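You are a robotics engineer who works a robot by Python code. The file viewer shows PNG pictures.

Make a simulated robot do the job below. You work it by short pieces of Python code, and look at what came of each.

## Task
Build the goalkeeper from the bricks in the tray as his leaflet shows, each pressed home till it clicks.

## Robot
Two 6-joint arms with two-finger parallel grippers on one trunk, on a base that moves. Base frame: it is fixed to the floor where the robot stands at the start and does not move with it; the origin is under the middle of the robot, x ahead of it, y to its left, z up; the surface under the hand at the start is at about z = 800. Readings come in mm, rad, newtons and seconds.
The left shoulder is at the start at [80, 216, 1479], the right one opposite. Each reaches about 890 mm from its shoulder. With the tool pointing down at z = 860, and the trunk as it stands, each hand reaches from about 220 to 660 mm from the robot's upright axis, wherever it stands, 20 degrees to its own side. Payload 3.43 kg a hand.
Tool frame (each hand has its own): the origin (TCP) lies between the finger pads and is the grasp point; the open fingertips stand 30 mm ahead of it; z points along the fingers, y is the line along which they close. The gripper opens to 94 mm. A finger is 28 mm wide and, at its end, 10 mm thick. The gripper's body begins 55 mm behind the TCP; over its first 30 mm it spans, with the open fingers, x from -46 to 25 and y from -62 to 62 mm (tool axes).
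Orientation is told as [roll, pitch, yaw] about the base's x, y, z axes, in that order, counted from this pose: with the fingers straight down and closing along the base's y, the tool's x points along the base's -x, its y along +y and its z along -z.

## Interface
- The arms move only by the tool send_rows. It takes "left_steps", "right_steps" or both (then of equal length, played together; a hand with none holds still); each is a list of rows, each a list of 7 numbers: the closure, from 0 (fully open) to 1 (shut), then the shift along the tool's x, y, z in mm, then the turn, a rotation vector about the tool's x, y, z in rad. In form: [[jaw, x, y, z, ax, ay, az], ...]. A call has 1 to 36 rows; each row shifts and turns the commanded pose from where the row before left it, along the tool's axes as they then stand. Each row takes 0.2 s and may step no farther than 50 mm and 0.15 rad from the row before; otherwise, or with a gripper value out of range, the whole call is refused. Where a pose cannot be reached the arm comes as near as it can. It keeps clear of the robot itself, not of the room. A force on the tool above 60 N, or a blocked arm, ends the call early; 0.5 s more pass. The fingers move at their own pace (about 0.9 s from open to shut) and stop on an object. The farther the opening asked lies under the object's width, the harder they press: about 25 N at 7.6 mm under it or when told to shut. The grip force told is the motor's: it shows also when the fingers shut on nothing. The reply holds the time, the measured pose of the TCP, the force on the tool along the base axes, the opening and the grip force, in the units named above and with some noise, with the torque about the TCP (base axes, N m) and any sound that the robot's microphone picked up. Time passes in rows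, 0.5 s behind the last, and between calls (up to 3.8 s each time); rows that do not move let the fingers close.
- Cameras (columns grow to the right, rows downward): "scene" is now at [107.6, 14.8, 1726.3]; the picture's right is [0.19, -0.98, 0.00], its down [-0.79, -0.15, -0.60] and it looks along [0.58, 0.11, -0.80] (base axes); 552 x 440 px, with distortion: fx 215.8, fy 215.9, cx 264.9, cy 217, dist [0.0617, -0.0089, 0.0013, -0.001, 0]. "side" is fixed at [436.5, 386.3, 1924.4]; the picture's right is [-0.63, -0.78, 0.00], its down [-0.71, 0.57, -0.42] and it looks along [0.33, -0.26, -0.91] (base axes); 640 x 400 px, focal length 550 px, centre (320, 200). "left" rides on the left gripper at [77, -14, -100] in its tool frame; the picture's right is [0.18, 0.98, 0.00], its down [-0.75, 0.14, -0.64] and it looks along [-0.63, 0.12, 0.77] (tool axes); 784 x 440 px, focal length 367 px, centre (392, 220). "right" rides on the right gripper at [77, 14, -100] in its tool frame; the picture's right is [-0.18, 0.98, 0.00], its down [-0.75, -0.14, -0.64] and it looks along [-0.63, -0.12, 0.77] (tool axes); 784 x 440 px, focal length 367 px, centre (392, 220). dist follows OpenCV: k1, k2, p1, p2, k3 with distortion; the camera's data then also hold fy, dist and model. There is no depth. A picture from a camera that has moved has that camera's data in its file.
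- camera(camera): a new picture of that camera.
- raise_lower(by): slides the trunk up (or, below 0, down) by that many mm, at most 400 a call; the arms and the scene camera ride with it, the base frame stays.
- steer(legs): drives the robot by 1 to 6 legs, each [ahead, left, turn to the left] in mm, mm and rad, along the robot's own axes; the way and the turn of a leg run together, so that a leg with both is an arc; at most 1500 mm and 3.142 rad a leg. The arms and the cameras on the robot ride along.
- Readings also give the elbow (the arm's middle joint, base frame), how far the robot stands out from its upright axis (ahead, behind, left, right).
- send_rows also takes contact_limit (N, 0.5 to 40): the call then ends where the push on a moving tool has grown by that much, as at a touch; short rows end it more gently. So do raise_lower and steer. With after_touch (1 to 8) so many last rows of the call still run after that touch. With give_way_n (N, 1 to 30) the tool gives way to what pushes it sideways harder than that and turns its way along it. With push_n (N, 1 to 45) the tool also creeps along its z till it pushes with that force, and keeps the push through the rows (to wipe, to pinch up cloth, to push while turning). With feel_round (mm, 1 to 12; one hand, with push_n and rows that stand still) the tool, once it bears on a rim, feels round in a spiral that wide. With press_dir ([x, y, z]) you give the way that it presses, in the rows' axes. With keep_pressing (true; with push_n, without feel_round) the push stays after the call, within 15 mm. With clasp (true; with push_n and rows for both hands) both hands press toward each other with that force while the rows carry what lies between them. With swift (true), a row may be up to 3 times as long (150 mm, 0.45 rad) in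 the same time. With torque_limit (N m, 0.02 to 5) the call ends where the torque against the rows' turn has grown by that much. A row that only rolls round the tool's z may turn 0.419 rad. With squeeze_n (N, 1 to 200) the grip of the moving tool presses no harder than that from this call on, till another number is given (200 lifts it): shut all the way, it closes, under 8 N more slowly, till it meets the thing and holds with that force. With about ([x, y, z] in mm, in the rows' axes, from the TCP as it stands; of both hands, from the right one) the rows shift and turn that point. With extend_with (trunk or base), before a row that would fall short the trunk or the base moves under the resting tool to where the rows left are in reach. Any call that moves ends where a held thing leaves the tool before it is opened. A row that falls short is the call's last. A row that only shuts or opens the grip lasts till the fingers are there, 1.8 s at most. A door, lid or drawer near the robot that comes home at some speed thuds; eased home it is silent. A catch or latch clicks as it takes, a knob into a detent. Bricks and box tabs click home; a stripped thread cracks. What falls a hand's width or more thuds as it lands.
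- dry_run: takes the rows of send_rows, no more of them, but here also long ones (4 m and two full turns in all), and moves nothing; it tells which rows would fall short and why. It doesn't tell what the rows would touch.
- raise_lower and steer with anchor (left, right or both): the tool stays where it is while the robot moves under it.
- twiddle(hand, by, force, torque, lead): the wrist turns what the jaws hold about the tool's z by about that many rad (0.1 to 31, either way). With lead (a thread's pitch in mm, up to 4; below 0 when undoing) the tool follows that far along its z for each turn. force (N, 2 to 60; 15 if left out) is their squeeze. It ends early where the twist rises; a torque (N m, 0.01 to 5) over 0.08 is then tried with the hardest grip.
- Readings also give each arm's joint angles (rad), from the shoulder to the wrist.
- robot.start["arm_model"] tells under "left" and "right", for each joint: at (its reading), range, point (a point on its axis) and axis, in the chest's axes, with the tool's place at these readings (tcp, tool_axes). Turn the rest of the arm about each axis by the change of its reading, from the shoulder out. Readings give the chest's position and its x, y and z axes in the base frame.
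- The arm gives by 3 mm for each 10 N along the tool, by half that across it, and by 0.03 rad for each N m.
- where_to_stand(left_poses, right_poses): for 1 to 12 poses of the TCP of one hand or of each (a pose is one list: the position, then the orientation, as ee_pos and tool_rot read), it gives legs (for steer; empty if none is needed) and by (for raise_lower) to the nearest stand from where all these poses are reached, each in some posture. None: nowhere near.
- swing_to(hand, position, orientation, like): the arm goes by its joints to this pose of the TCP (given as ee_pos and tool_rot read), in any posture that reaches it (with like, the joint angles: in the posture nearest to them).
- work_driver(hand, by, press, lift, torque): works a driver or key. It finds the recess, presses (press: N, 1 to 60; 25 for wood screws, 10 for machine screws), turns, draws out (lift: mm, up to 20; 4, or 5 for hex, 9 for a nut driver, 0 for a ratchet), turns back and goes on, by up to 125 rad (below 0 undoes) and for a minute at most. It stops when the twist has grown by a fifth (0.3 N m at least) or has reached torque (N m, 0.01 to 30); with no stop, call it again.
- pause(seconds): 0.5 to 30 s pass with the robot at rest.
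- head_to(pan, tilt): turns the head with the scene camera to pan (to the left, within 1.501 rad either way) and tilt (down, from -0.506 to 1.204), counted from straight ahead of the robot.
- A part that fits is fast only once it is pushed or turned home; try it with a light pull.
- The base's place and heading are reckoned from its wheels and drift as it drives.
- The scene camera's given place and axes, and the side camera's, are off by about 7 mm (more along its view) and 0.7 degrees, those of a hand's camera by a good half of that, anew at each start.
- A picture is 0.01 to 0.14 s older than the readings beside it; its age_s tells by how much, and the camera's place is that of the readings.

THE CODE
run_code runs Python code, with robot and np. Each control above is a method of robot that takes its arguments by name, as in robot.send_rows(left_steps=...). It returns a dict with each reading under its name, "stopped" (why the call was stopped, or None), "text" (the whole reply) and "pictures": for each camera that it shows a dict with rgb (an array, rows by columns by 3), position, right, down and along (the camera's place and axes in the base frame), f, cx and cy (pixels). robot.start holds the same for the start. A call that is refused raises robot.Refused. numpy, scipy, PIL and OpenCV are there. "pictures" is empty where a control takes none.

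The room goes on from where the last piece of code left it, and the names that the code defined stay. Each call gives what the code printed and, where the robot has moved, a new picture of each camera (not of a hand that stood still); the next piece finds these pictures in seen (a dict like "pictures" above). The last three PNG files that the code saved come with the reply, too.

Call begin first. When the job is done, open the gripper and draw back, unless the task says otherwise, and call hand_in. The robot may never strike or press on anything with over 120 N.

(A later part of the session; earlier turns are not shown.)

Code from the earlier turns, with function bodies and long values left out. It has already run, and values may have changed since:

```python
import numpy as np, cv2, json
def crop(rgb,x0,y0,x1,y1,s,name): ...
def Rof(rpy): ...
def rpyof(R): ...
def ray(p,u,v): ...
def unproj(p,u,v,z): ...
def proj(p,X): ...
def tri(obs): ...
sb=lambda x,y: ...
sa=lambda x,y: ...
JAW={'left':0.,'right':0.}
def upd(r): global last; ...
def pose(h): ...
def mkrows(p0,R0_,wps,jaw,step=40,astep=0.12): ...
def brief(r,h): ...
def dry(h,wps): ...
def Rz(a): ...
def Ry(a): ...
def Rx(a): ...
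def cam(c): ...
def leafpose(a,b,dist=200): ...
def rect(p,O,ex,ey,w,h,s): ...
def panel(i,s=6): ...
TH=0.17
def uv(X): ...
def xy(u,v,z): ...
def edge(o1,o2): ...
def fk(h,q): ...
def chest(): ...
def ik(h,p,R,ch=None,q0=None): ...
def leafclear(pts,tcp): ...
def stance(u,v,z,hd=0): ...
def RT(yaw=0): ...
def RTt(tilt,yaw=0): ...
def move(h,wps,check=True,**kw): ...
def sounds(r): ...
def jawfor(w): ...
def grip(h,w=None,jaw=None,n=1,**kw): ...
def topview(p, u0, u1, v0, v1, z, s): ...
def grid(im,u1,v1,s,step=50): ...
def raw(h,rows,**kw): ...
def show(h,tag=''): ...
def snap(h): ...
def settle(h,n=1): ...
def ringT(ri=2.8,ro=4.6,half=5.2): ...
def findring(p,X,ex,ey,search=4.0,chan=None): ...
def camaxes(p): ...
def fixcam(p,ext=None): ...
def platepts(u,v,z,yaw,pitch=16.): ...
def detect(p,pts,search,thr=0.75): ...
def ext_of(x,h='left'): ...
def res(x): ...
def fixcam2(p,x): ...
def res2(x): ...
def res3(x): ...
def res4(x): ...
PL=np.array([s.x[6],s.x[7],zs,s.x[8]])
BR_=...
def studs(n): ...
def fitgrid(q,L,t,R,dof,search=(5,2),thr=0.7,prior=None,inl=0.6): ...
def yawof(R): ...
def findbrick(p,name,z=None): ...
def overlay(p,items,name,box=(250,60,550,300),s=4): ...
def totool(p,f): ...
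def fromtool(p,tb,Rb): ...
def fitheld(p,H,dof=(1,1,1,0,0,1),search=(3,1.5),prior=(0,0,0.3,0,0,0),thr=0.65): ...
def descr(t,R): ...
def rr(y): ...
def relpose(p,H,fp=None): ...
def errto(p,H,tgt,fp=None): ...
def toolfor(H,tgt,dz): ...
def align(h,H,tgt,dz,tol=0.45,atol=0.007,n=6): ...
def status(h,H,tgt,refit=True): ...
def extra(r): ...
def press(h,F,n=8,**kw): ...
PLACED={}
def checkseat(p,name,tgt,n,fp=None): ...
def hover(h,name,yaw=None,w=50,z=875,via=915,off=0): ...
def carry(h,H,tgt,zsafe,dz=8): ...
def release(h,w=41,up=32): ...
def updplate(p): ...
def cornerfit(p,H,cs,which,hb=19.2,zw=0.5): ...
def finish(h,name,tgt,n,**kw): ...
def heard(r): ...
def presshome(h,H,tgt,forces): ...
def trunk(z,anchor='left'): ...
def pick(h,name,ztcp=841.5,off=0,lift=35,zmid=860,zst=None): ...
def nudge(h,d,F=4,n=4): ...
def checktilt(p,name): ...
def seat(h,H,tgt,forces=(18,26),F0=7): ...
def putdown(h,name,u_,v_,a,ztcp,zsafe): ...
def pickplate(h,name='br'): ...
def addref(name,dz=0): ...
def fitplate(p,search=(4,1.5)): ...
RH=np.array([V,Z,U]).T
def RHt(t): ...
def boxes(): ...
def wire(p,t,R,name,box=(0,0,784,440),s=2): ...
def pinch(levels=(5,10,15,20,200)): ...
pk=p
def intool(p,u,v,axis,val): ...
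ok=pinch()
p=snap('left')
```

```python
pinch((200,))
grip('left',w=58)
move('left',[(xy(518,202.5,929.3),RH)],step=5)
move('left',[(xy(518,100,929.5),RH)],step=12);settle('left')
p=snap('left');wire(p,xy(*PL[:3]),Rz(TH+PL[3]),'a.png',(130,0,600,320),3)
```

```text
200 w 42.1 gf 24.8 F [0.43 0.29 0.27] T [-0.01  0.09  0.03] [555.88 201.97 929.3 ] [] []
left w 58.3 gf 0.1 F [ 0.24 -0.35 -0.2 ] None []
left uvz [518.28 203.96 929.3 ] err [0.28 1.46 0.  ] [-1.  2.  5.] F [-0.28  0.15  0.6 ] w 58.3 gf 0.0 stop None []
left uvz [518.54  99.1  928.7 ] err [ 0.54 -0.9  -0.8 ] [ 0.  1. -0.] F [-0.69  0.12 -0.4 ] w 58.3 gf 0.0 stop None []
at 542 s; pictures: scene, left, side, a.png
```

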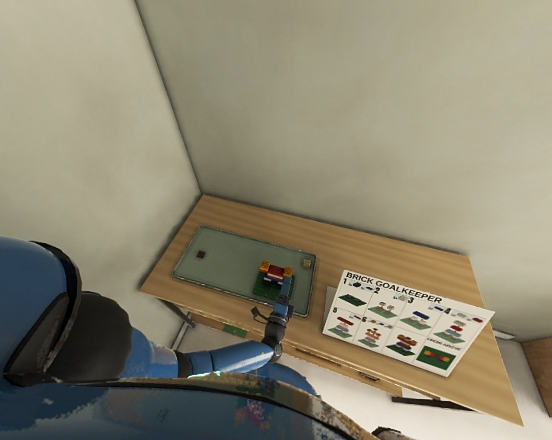

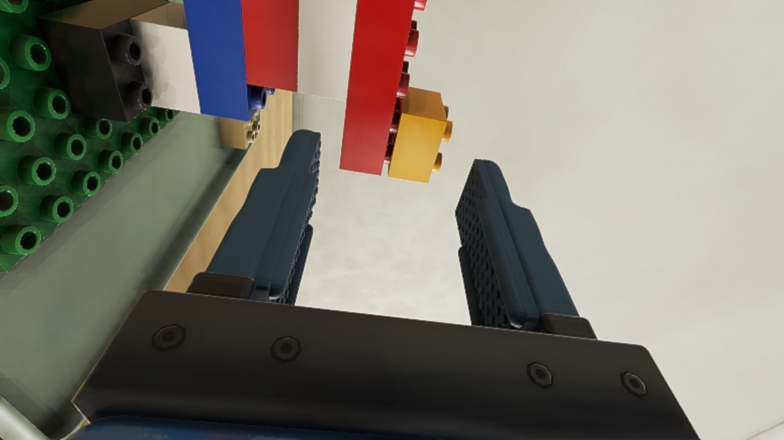

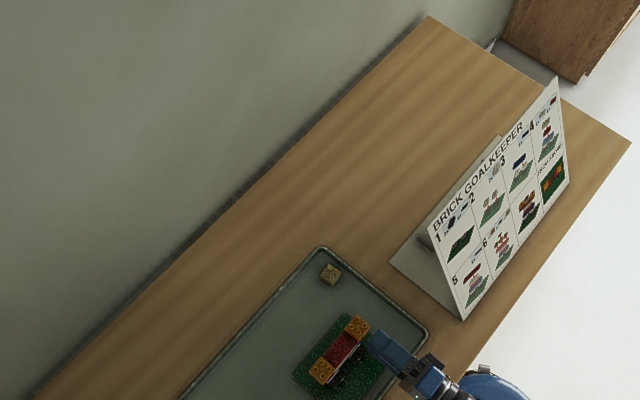

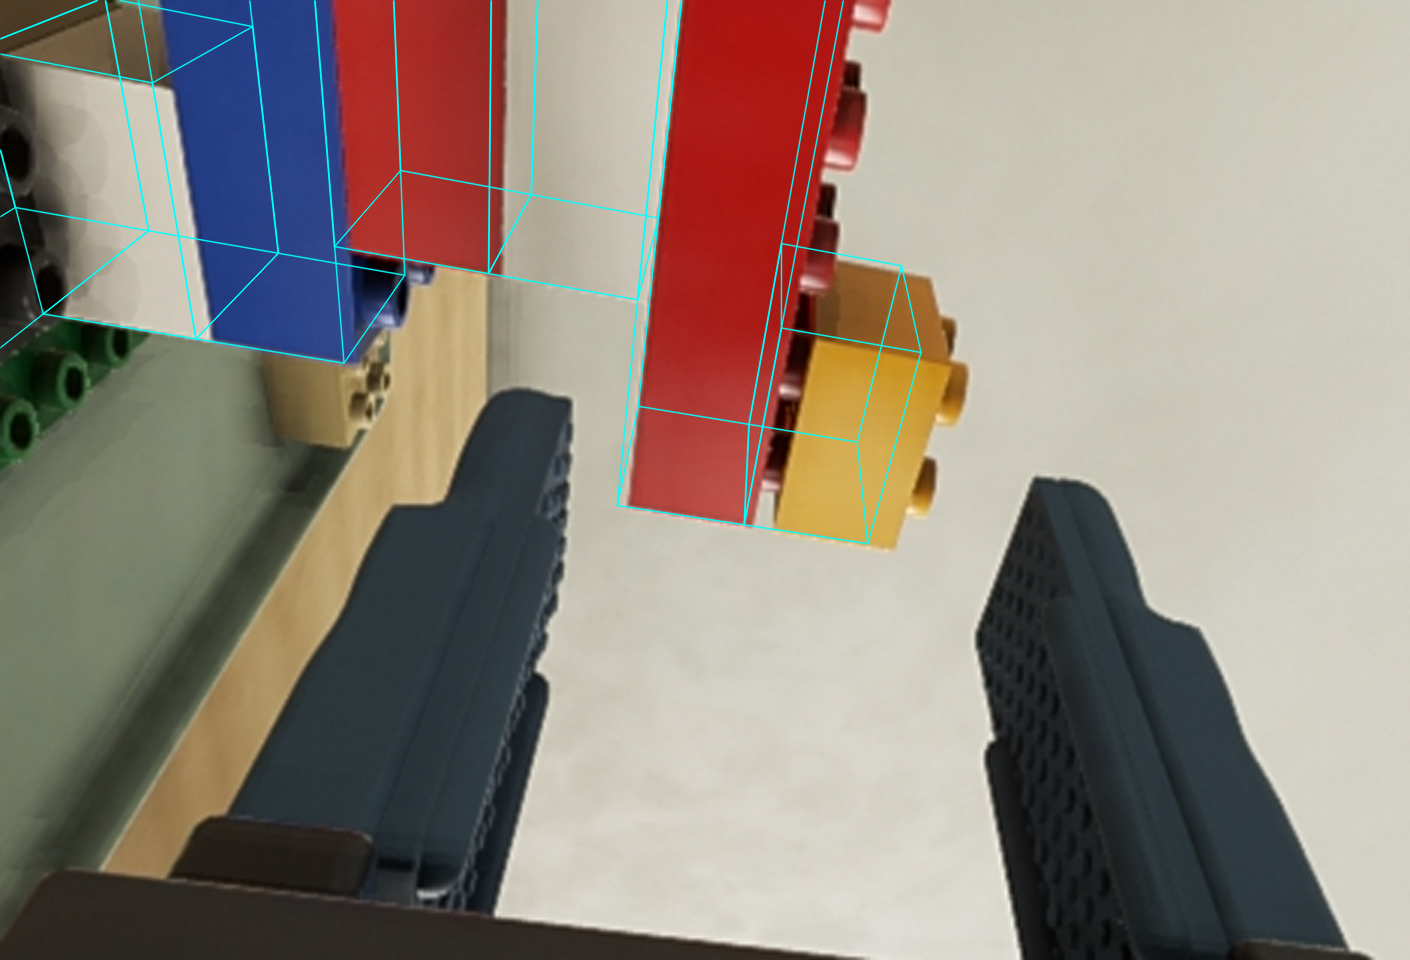

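```python
r=move('left',[(xy(555.5,101,930.6),RH)],step=3,contact_limit=2.5);settle('left')
p=snap('left');wire(p,xy(*PL[:3]),Rz(TH+PL[3]),'b.png',(260,70,540,280),4)
if not r['stopped']:
    ok=pinch();print(ok)
    if ok: pinch((200,))
p=snap('left');crop(p['rgb'],260,70,540,280,5,'a.png')
```

```text
left uvz [555.89 102.13 930.4 ] err [ 0.39  1.13 -0.2 ] [ 1. -1. -2.] F [ 0.13 -0.43 -1.2 ] w 58.3 gf 0.1 stop None []
5 w 45.4 gf 6.8 F [-0.13 -0.02 -1.51] T [-0.05  0.03 -0.04] [556.12 101.68 930.3 ] [] []
10 w 45.4 gf 9.8 F [ 0.05 -0.3  -0.24] T [-0.01 -0.03  0.03] [557.22 100.98 929.8 ] [] []
15 w 42.1 gf 14.0 F [ 0.11 -0.08 -1.68] T [-0.05  0.04  0.  ] [556.11 102.8  929.1 ] ['heard: click'] []
True
200 w 42.2 gf 24.3 F [ 0.24 -0.49 -1.39] T [-0.11  0.03 -0.04] [555.15 101.34 929.7 ] [] []
at 558 s; pictures: scene, left, side, b.png, a.png
```

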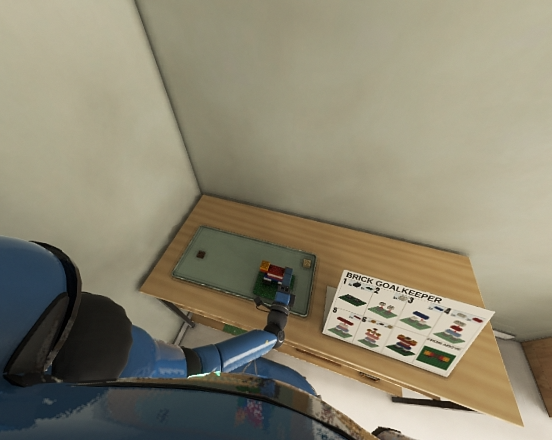

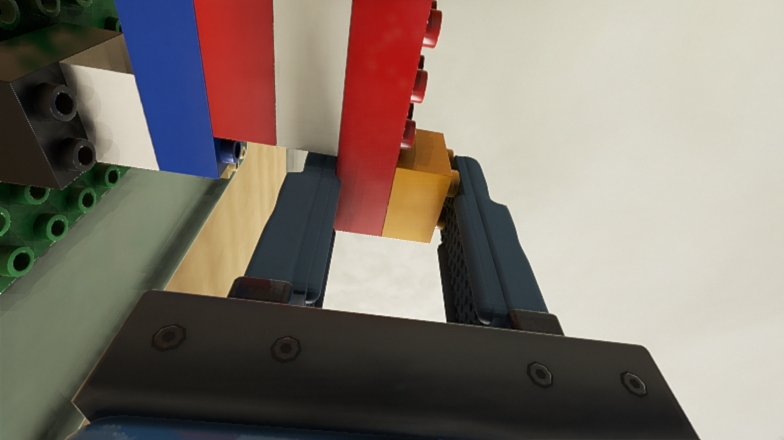

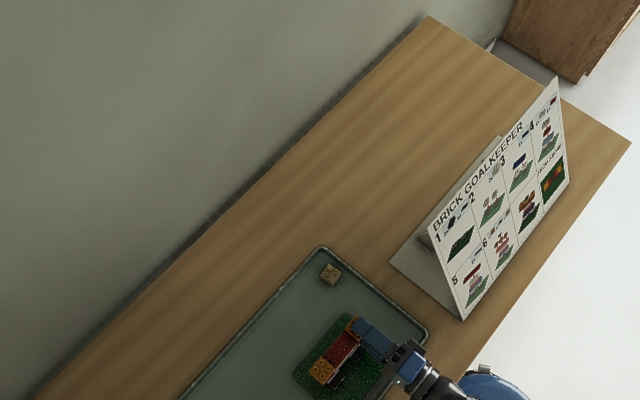

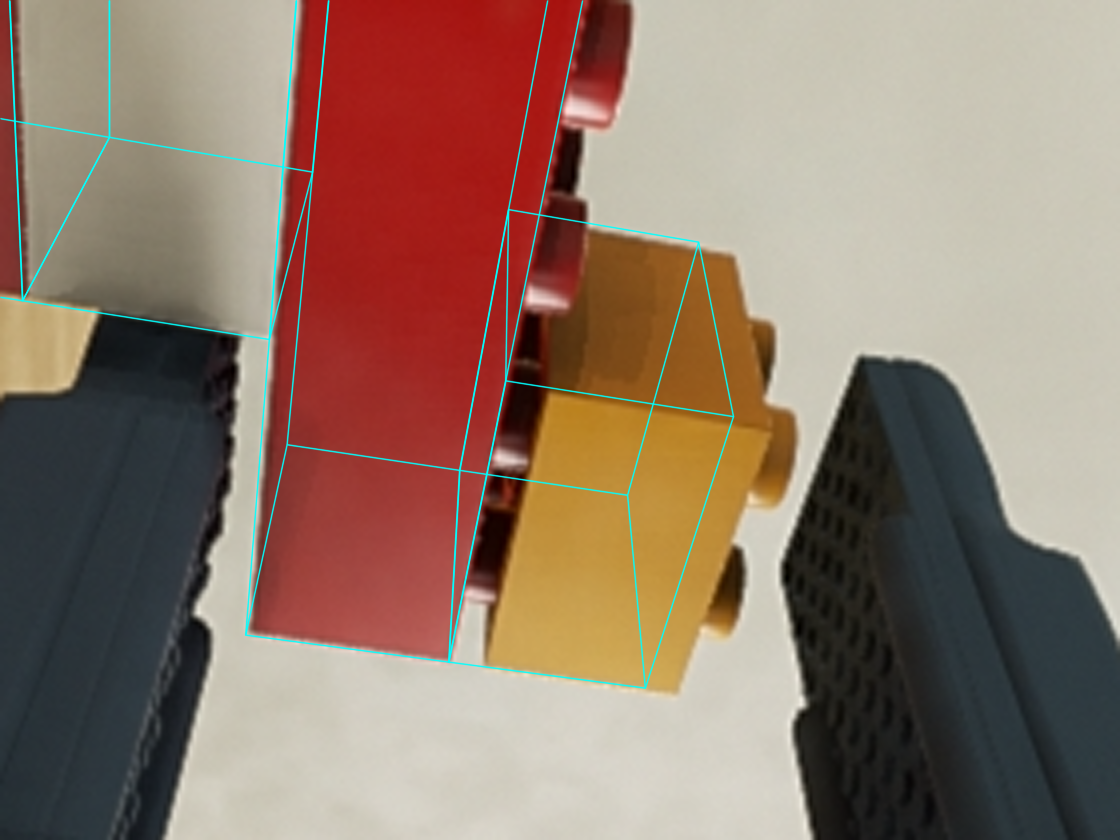

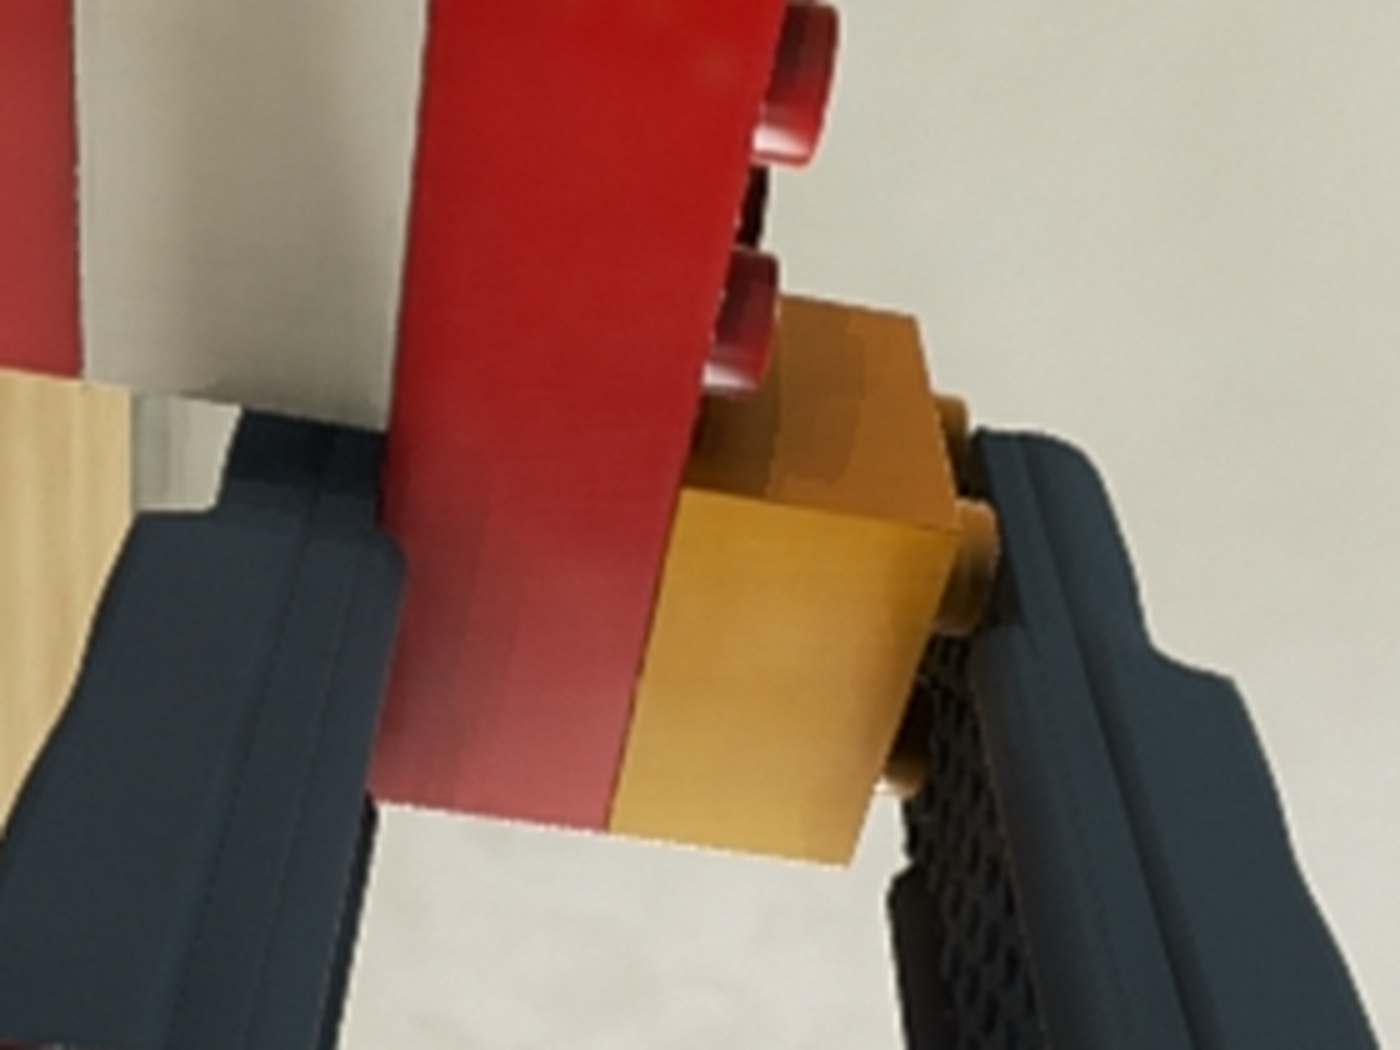

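```python
grip('left',w=58)
move('left',[(xy(515,101,930),RH)],step=5)
move('left',[(xy(510,170,935),RH),(xy(505,190,955),RHt(1.3)),(xy(510,190,1000),RHt(0.8)),(xy(555,160,1012),RHt(0.3)),(xy(578,152,1005),RHt(0))],step=15,astep=0.07);settle('left')
p=snap('left');fp=updplate(p);print(fp['n'],fp['ntop'],fp['rms'],PL)
for k in ('o1','o2'): checkseat(p,k,*PLACED[k],fp)
def towerclear(pts,tcp):
    T_=np.array([xy(a,b,z) for a in(562,594) for b in np.linspace(88,216,9) for z in (905,949)])
    out=[]
    for a,b in [(pts[3],pts[4]),(pts[4],pts[5]),(pts[5],tcp)]:
        L=a+np.linspace(0,1,25)[:,None]*(b-a);out.append(np.linalg.norm(L[:,None]-T_[None],axis=2).min())
    return np.round(out)
for zt in (1385,1370):
    ch=(np.r_[chest()[0][:2],zt],chest()[1])
    q,e_,pts=ik('left',xy(700,31,841),RT(0.09),ch);print(zt,q,e_,towerclear(pts,xy(700,31,841)),leafclear(pts,xy(700,31,841)))
```

```text
left w 58.1 gf 0.1 F [-1.08  0.19 -0.4 ] None []
left uvz [512.8   99.38 929.7 ] err [-2.2  -1.62 -0.3 ] [-0.  2.  3.] F [ 1.48 -0.86 -0.1 ] w 58.1 gf 0.0 stop None []
left uvz [ 579.34  151.27 1006.1 ] err [ 1.34 -0.73  1.1 ] [ 5. -3. -7.] F [-0.82  0.55  0.1 ] w 58.1 gf 0.1 stop None []
27 5 0.13699388309393412 [563.74 150.99 813.9    0.01]
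 seat o1 [-0.05  0.1   0.14] yaw 3 n 4 0.05 plate [563.74 150.99 813.54] 0.0116
 seat o2 [-0.09 -0.29  0.05] yaw 2 n 3 0.09 plate [563.74 150.99 813.54] 0.0116
1385 [-0.46  0.76  0.    0.61  0.   -1.37  0.55] 3.2127023676715523e-13 [150. 120. 120.] [211. 139. 150.]
1370 [-0.46  0.73  0.    0.71  0.   -1.44  0.55] 2.5145180053855913e-13 [137. 112. 120.] [210. 139. 150.]
at 570 s; pictures: scene, left, side
```

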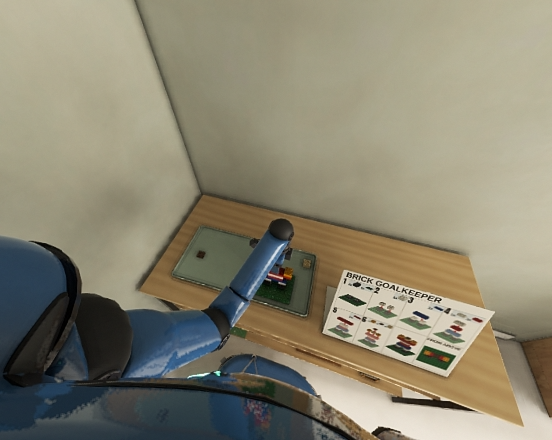

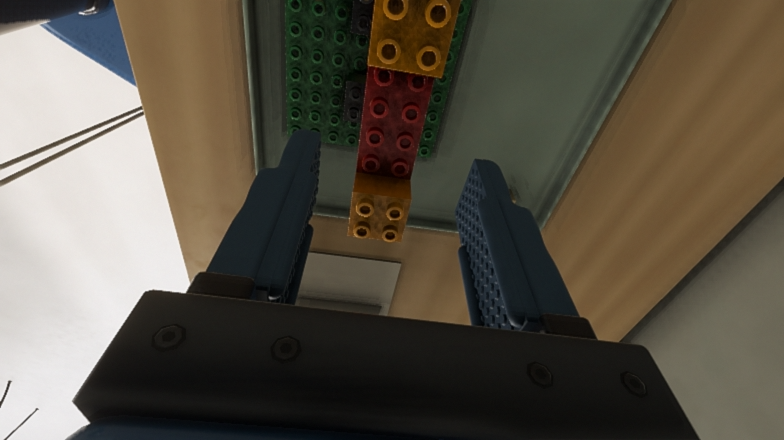

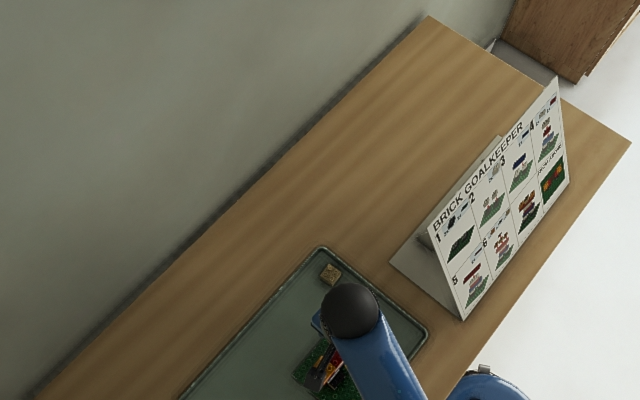

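```python
addref('o1',0.4);addref('o2',0.4)
BR_['tan'][2]=0.089-np.pi/2;a=BR_['tan'][2]
move('left',[(xy(660,100,1005),RT(a)),(xy(700,31.5,1000),RT(a))],step=20,jaw=jawfor(44))
trunk(1380,anchor=None)
move('left',[(xy(700,31.5,875),RT(a))],step=10);settle('left')
p=snap('left');f=findbrick(p,'tan');BR_['tan'][:3]=[*uv(f['t'])[:2],yawof(f['R'])]
H=pick('left','tan',lift=50)
trunk(1495,anchor=None)
tgt=(16,0,134.4+0.3,-np.pi/2)
p,e,rv,fp=carry('left',H,tgt,1005);print(fp['ntop'])
```

```text
left uvz [ 701.45   33.92 1000.3 ] err [1.45 2.42 0.3 ] [-5.  5.  1.] F [-0.26 -0.36 -0.1 ] w 44.3 gf 0.1 stop None []
trunk None [ 101.43   73.7  1380.2 ] [701.16  32.85 887.8 ]
left uvz [698.82  31.63 872.9 ] err [-1.18  0.13 -2.1 ] [5. 2. 7.] F [ 0.52 -0.5   0.  ] w 44.3 gf 0.1 stop None []
tan [699.55  31.1  826.25] -1.478 n 4 rms 0.04
left uvz [701.04  30.94 841.2 ] err [ 1.49 -0.15 -0.3 ] [-2. -8. -6.] F [-0.43  0.48 -0.3 ] w 44.3 gf 0.1 stop None []
tan [699.89  31.65 826.67] -1.483 n 4 rms 0.1
 before closing in tool [ 0.85 -1.2  14.52] rot(mrad) [ 8.  3. -1.]
left w 30.6 gf 25.1 F [-0.56 -0.92 -0.8 ] None []
 expected in tool [ 0.85 -0.35 14.52] rot(mrad) [5. 2. 0.] z by reading 13.9
 held in tool [-0.9  -0.22 14.3 ] rot(mrad) [5. 2. 2.] 4 0.42
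trunk None [ 101.83   74.24 1491.6 ] [ 700.58   31.22 1005.  ]
left uvz [579.63 152.94 975.  ] err [-0.25  0.84  2.1 ] [-4. -3. -3.] F [0.76 0.28 0.4 ] w 30.6 gf 25.1 stop None []
 align e [ 2.13  0.34 11.45] rot [-5.  7. -2.] n 26 0.13 tcp [579.61 152.84 974.7 ]
 align e [0.87 0.81 8.05] rot [ 3. 10. -3.] n 26 0.17 tcp [578.68 153.31 970.4 ]
 align e [ 0.08 -0.54  8.03] rot [ 5.  0. -3.] n 27 0.17 tcp [578.62 151.19 970.  ]
 align e [ 0.44 -0.35  7.7 ] rot [-3. -1. -2.] n 26 0.17 tcp [578.77 151.47 969.7 ]
 held now in tool [-0.32 -0.33 13.52] rot(mrad) [5. 2. 2.] 4 0.32
7
at 589 s; pictures: scene, left, side, a.png, b.png
```

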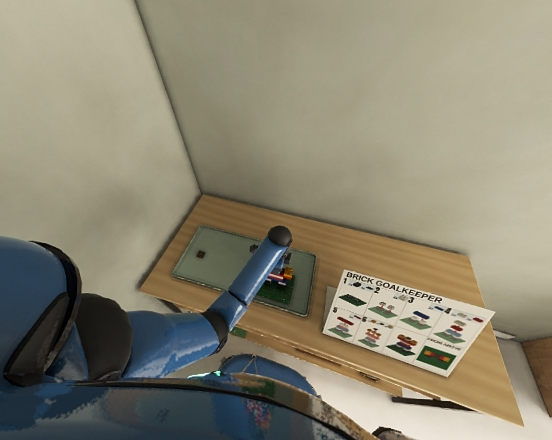

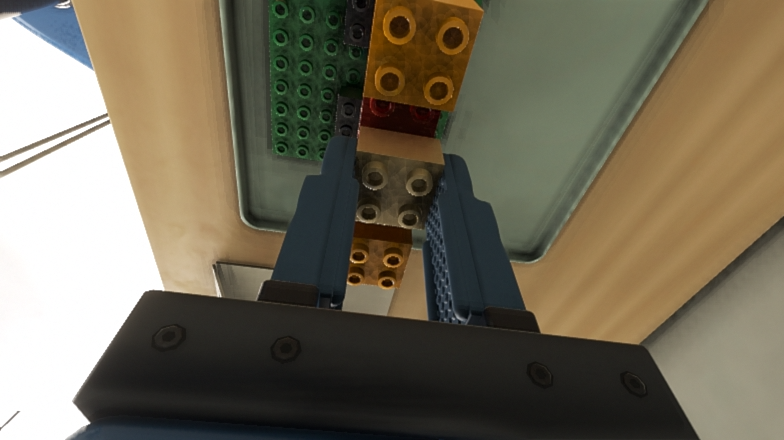

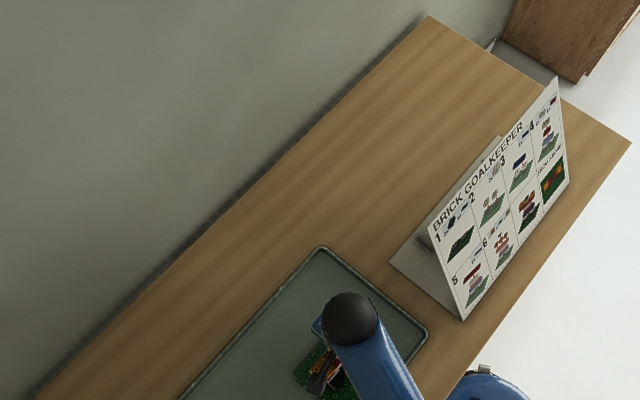

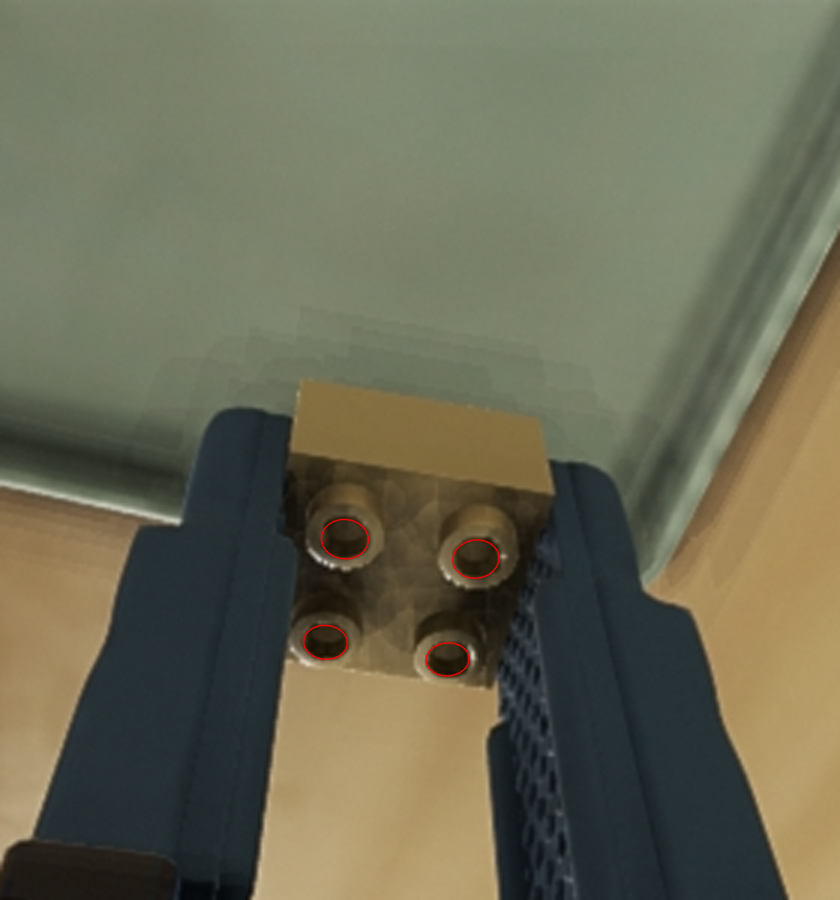

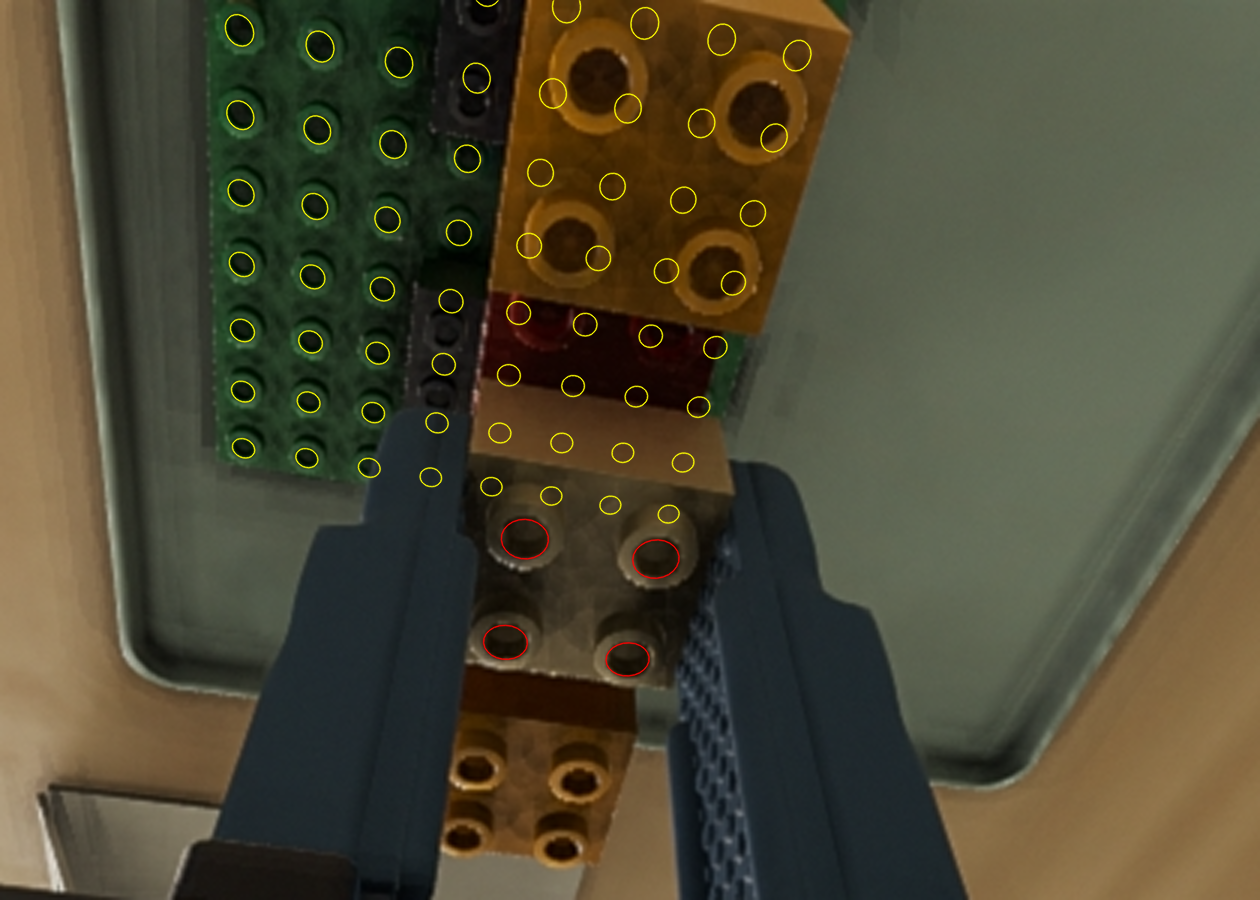

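```python
H['t']=np.array([-0.5,-0.3,13.8])
p,e,rv,fp=align('left',H,tgt,8,tol=0.4,n=3)
ok=seat('left',H,tgt,forces=(12,16,22,26),F0=7);print(ok)
if ok:
    p=finish('left','tan',(16,0,134.4,-np.pi/2),2,up=36)
```

```text
align e [0.36 0.05 8.2 ] rot [-3. -1. -2.] n 26 0.17 tcp [578.77 151.47 969.7 ]
left uvz [578.33 153.06 966.  ] err [-0.44  1.6   9.3 ] [-0.  2. -0.] F [-0.18  0.13  0.4 ] w 30.6 gf 24.5 stop stopped in row 7 (left hand): the force on the tool changed by as much as was asked; the c []
 status e [-0.37  0.31  3.34] rot [-4. -0. -3.] plate [564.28 152.42 813.98] 0.0112 n 28
press 4 [578.33 153.06 965.9 ] F [-0.03  0.41  4.7 ] T [0.0, 0.08, -0.04] w 30.6 []
 status e [-0.38  0.32  3.35] rot [-4. -1. -3.] plate [564.21 152.5  813.88] 0.011 n 28
press 7 [578.41 152.95 965.9 ] F [-1.42  1.16  7.4 ] T [-0.05, 0.04, -0.02] w 30.6 []
 status e [-0.35  0.29  3.32] rot [-5. -0. -3.] plate [564.31 152.21 813.91] 0.0114 n 27
press 12 [578.41 152.95 965.8 ] F [-0.9   1.88 11.7 ] T [-0.12, 0.12, -0.03] w 30.6 []
 status e [-0.34  0.3   3.33] rot [-7. -1. -3.] plate [563.85 152.21 813.84] 0.0109 n 26
press 16 [578.5  152.83 965.8 ] F [-1.88  2.05 16.6 ] T [-0.13, 0.18, -0.07] w 30.6 []
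 status e [-0.31  0.29  3.32] rot [-9. -2. -4.] plate [564.16 152.31 813.83] 0.0115 n 26
press 22 [578.59 152.81 965.6 ] F [-2.2   1.39 22.1 ] T [-0.23, 0.18, 0.0] w 30.5 []
 status e [-0.23  0.3   3.14] rot [-11.  -4.  -7.] plate [564.07 151.97 813.82] 0.0131 n 26
press 26 [576.61 149.5  960.1 ] F [-3.01  0.21 25.1 ] T [0.13, 0.32, -0.06] w 30.5 ['heard: click']
 status e [ 0.01 -0.83 -1.14] rot [ 1. -4. -5.] plate [562.08 149.82 812.56] 0.014 n 27
True
press 2 [576.77 149.88 960.3 ] F [ 1.06 -2.11  2.5 ] T [0.05, 0.04, 0.01] w 30.5 []
 open 40.7 [578.2  152.27 959.4 ] [ 0.39 -0.07  0.8 ] []
left uvz [577.12 151.34 996.7 ] err [-1.07 -0.93  1.3 ] [ 0. -2.  0.] F [-0.33 -0.15  0.4 ] w 40.7 gf 0.1 stop None []
[]
 seat tan [-0.04  0.27  0.89] yaw 0 n 4 0.09 plate [563.34 150.2  814.42] 0.0112
at 605 s; pictures: scene, left, side
```

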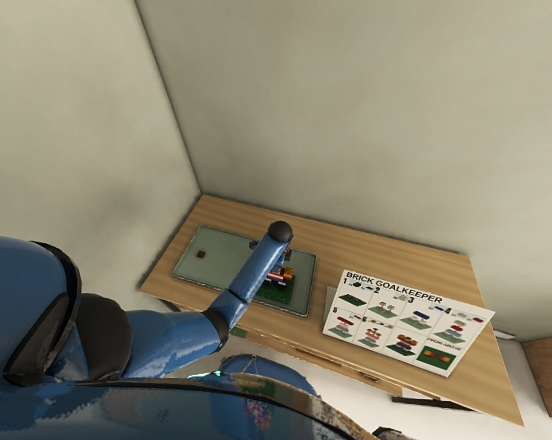

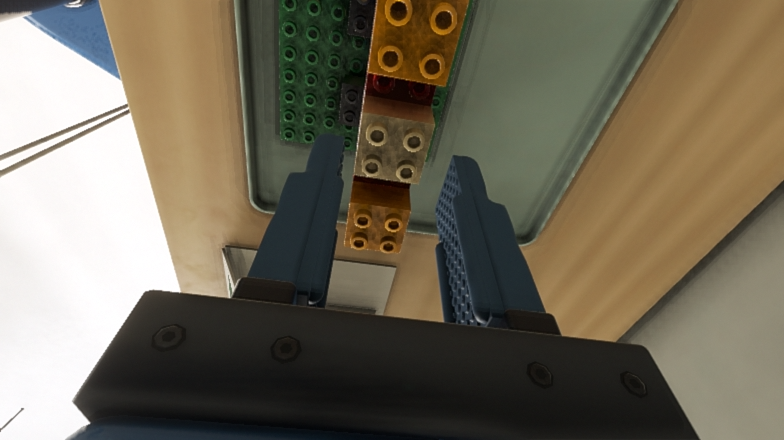

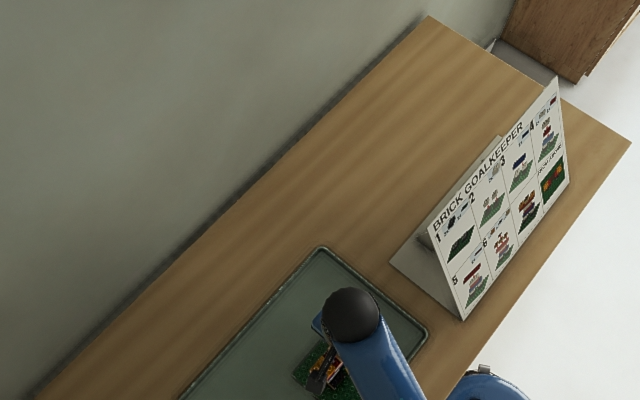

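```python
move('left',[(xy(590,300,1000),RT(-0.8))],step=25)
trunk(1475,anchor=None)
p,f=hover('left','br',w=44,via=975,z=870)
H=pickplate('left')
trunk(1495,anchor=None)
tgt=(16,0,140.8+0.4,-np.pi/2)
p,e,rv,fp=carry('left',H,tgt,1005);print(fp['ntop'])
```

```text
left uvz [589.77 301.26 998.6 ] err [-0.23  1.26 -1.4 ] [1. 2. 2.] F [0.53 0.11 0.3 ] w 40.7 gf 0.0 stop None []
trunk None [ 100.46   73.97 1477.4 ] [589.68 300.16 984.1 ]
left uvz [599.09 530.49 870.1 ] err [0.15 0.78 0.1 ] [ 0.  0. -0.] F [0.41 0.03 0.1 ] w 43.5 gf 0.0 stop None []
br [600.28 530.27 814.31] 0.01 n 4 rms 0.15
br [600.51 529.28 813.14] 0.012 n 4 rms 0.17
left uvz [599.85 528.43 834.4 ] err [-0.66 -0.85  5.4 ] [0. 0. 2.] F [0.7 1.1 0.7] w 43.3 gf 0.1 stop stopped in row 11 (left hand): the force on the tool changed by as much as was asked; the  []
backed [598.78 528.72 833.6 ] [ 0.  0. 12.] [-0.45 -0.84 -0.1 ] [ 100.7   74.1 1477.4]
br [598.98 529.41 812.81] 0.013 n 4 rms 0.18
 before closing in tool [-0.21  0.69 20.79] rot(mrad) [ 0.  0. -1.]
left w 31.1 gf 25.0 F [-0.5  -0.52 -0.3 ] None []
 held in tool [-2.05 -0.21 20.9 ] rot(mrad) [ -5.   2. -15.] 2 0.29
trunk None [ 100.29   74.71 1494.  ] [599.  530.  882.1]
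left uvz [579.47 149.62 984.6 ] err [-0.33 -1.01 -1.28] [0. 0. 5.] F [-0.12 -0.08 -0.9 ] w 30.8 gf 25.3 stop None []
 align e [ 1.49 -0.8  10.14] rot [-3. 10.  5.] n 25 0.15 tcp [579.47 149.62 984.3 ]
 align e [-0.13  0.06  7.87] rot [-0.  2. -4.] n 26 0.14 tcp [577.23 150.21 984.2 ]
 held now in tool [-2.06 -0.3  20.46] rot(mrad) [-5.  2. -5.] 4 0.12
8
at 625 s; pictures: scene, left, side, a.png, b.png
```

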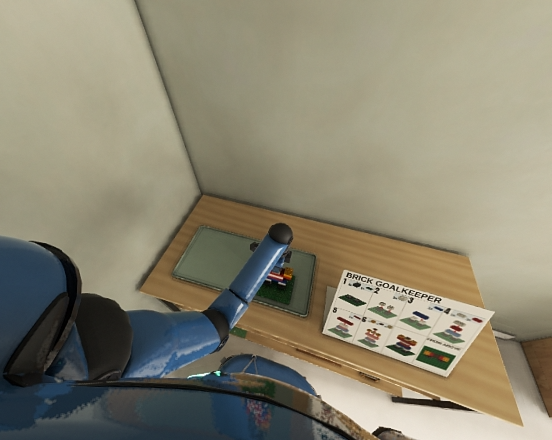

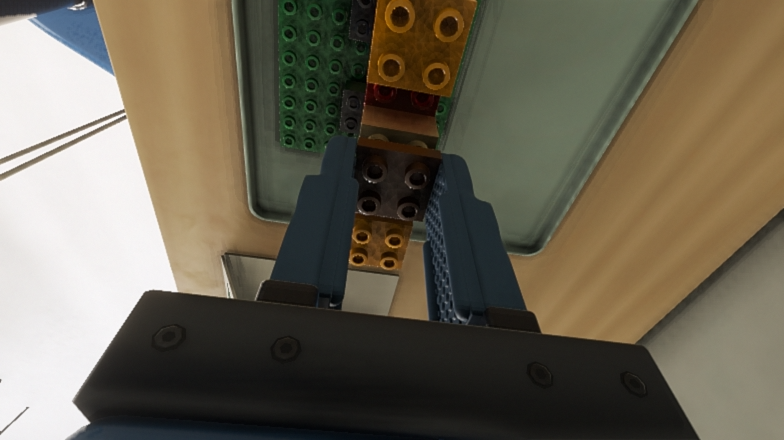

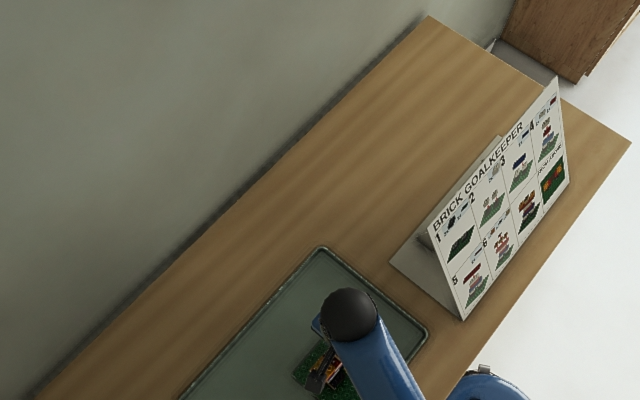

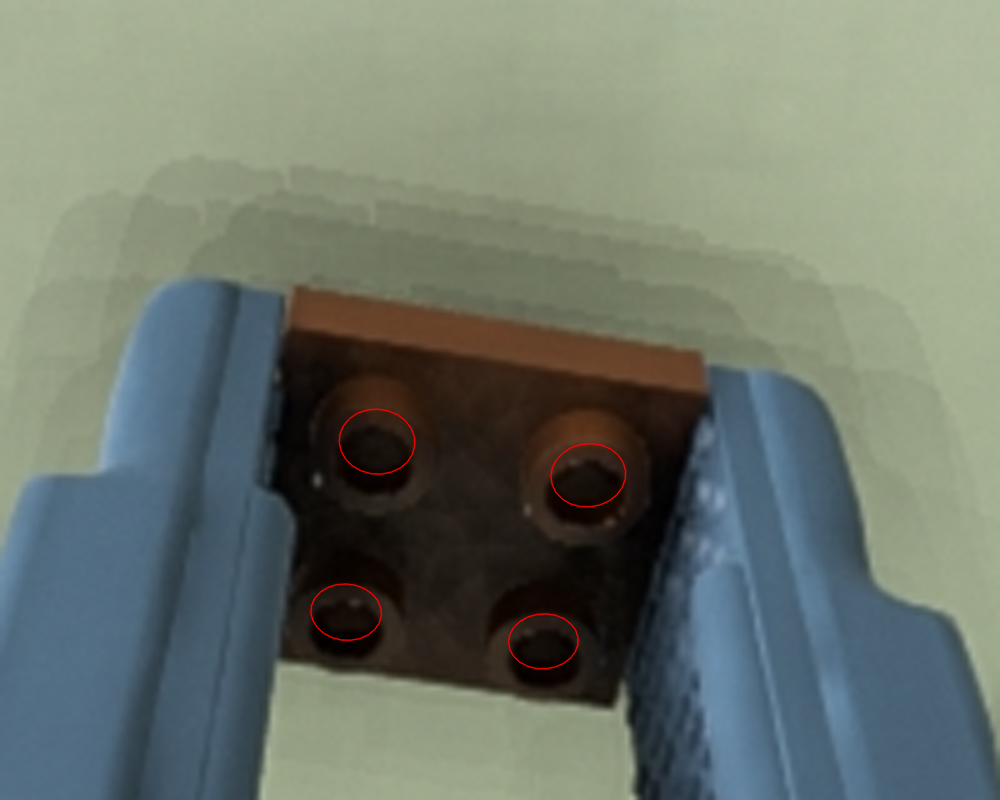

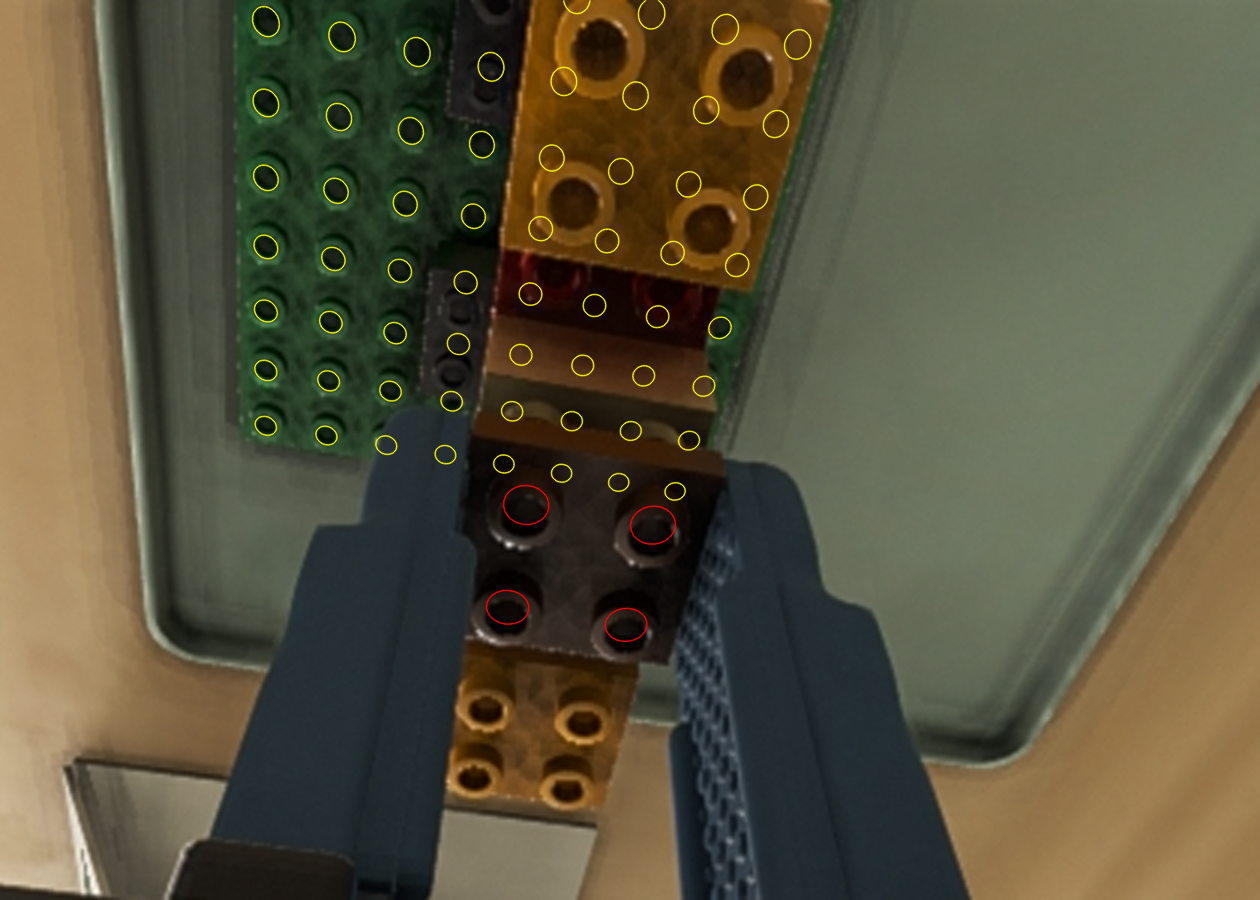

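```python
f=fitheld(p,H,prior=(0,0,0.3,0,0,0));H['t'],H['R']=totool(p,f);print(descr(H['t'],H['R']))
p,e,rv,fp=align('left',H,tgt,8,tol=0.35,n=5)
overlay(p,[(studs(2),*fromtool(p,H['t'],H['R']),(255,0,0))],'b.png',(320,80,500,240),5)
ok=seat('left',H,tgt,forces=(12,16),F0=7);print(ok)
p=snap('left');crop(p['rgb'],320,80,500,240,6,'a.png')
```

```text
in tool [-2.06 -0.3  20.46] rot(mrad) [-5.  2. -5.]
 align e [-0.09 -1.79  8.2 ] rot [-0.  2.  1.] n 26 0.14 tcp [577.23 150.21 984.2 ]
 align e [-0.03 -0.52  7.91] rot [-0.  2.  1.] n 28 0.13 tcp [577.42 151.9  982.6 ]
 align e [0.49 0.13 8.46] rot [-1.  1.  1.] n 28 0.16 tcp [578.51 152.32 984.3 ]
 align e [-0.51 -0.33  7.08] rot [0. 2. 2.] n 28 0.14 tcp [576.2 151.3 981.8]
 align e [0.3  0.89 7.84] rot [-0.  1.  1.] n 28 0.15 tcp [578.42 154.16 983.8 ]
left uvz [578.28 153.38 977.  ] err [-0.14 -0.79  6.2 ] [-0.  1.  0.] F [ 0.1   0.59 -0.1 ] w 30.8 gf 24.9 stop stopped in row 9 (left hand): the force on the tool changed by as much as was asked; the c []
 status e [0.12 0.88 3.1 ] rot [-1.  2.  1.] plate [563.13 150.8  812.1 ] 0.0119 n 28
press 4 [578.28 153.38 977.  ] F [-0.97  0.27  3.6 ] T [-0.05, 0.02, 0.0] w 30.8 []
 status e [0.13 0.86 3.11] rot [-2.  2.  1.] plate [562.98 150.71 812.11] 0.0119 n 26
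press 7 [578.28 153.38 976.9 ] F [0.16 1.5  6.6 ] T [-0.1, 0.07, -0.02] w 30.8 []
 status e [0.16 0.82 3.09] rot [-3.  2.  1.] plate [563.38 150.82 811.99] 0.0113 n 28
press 12 [578.37 153.26 976.8 ] F [-2.03  1.77 12.1 ] T [-0.13, 0.13, -0.03] w 30.8 []
 status e [0.18 0.79 3.04] rot [-5.  2.  0.] plate [563.36 150.74 811.95] 0.0116 n 28
press 16 [578.55 153.13 976.6 ] F [-1.5   2.49 14.5 ] T [-0.19, 0.11, -0.01] w 30.8 []
 status e [0.25 0.74 2.79] rot [-7.  1.  0.] plate [563.52 150.57 812.  ] 0.0119 n 28
False
at 637 s; pictures: scene, left, side, b.png, a.png
```

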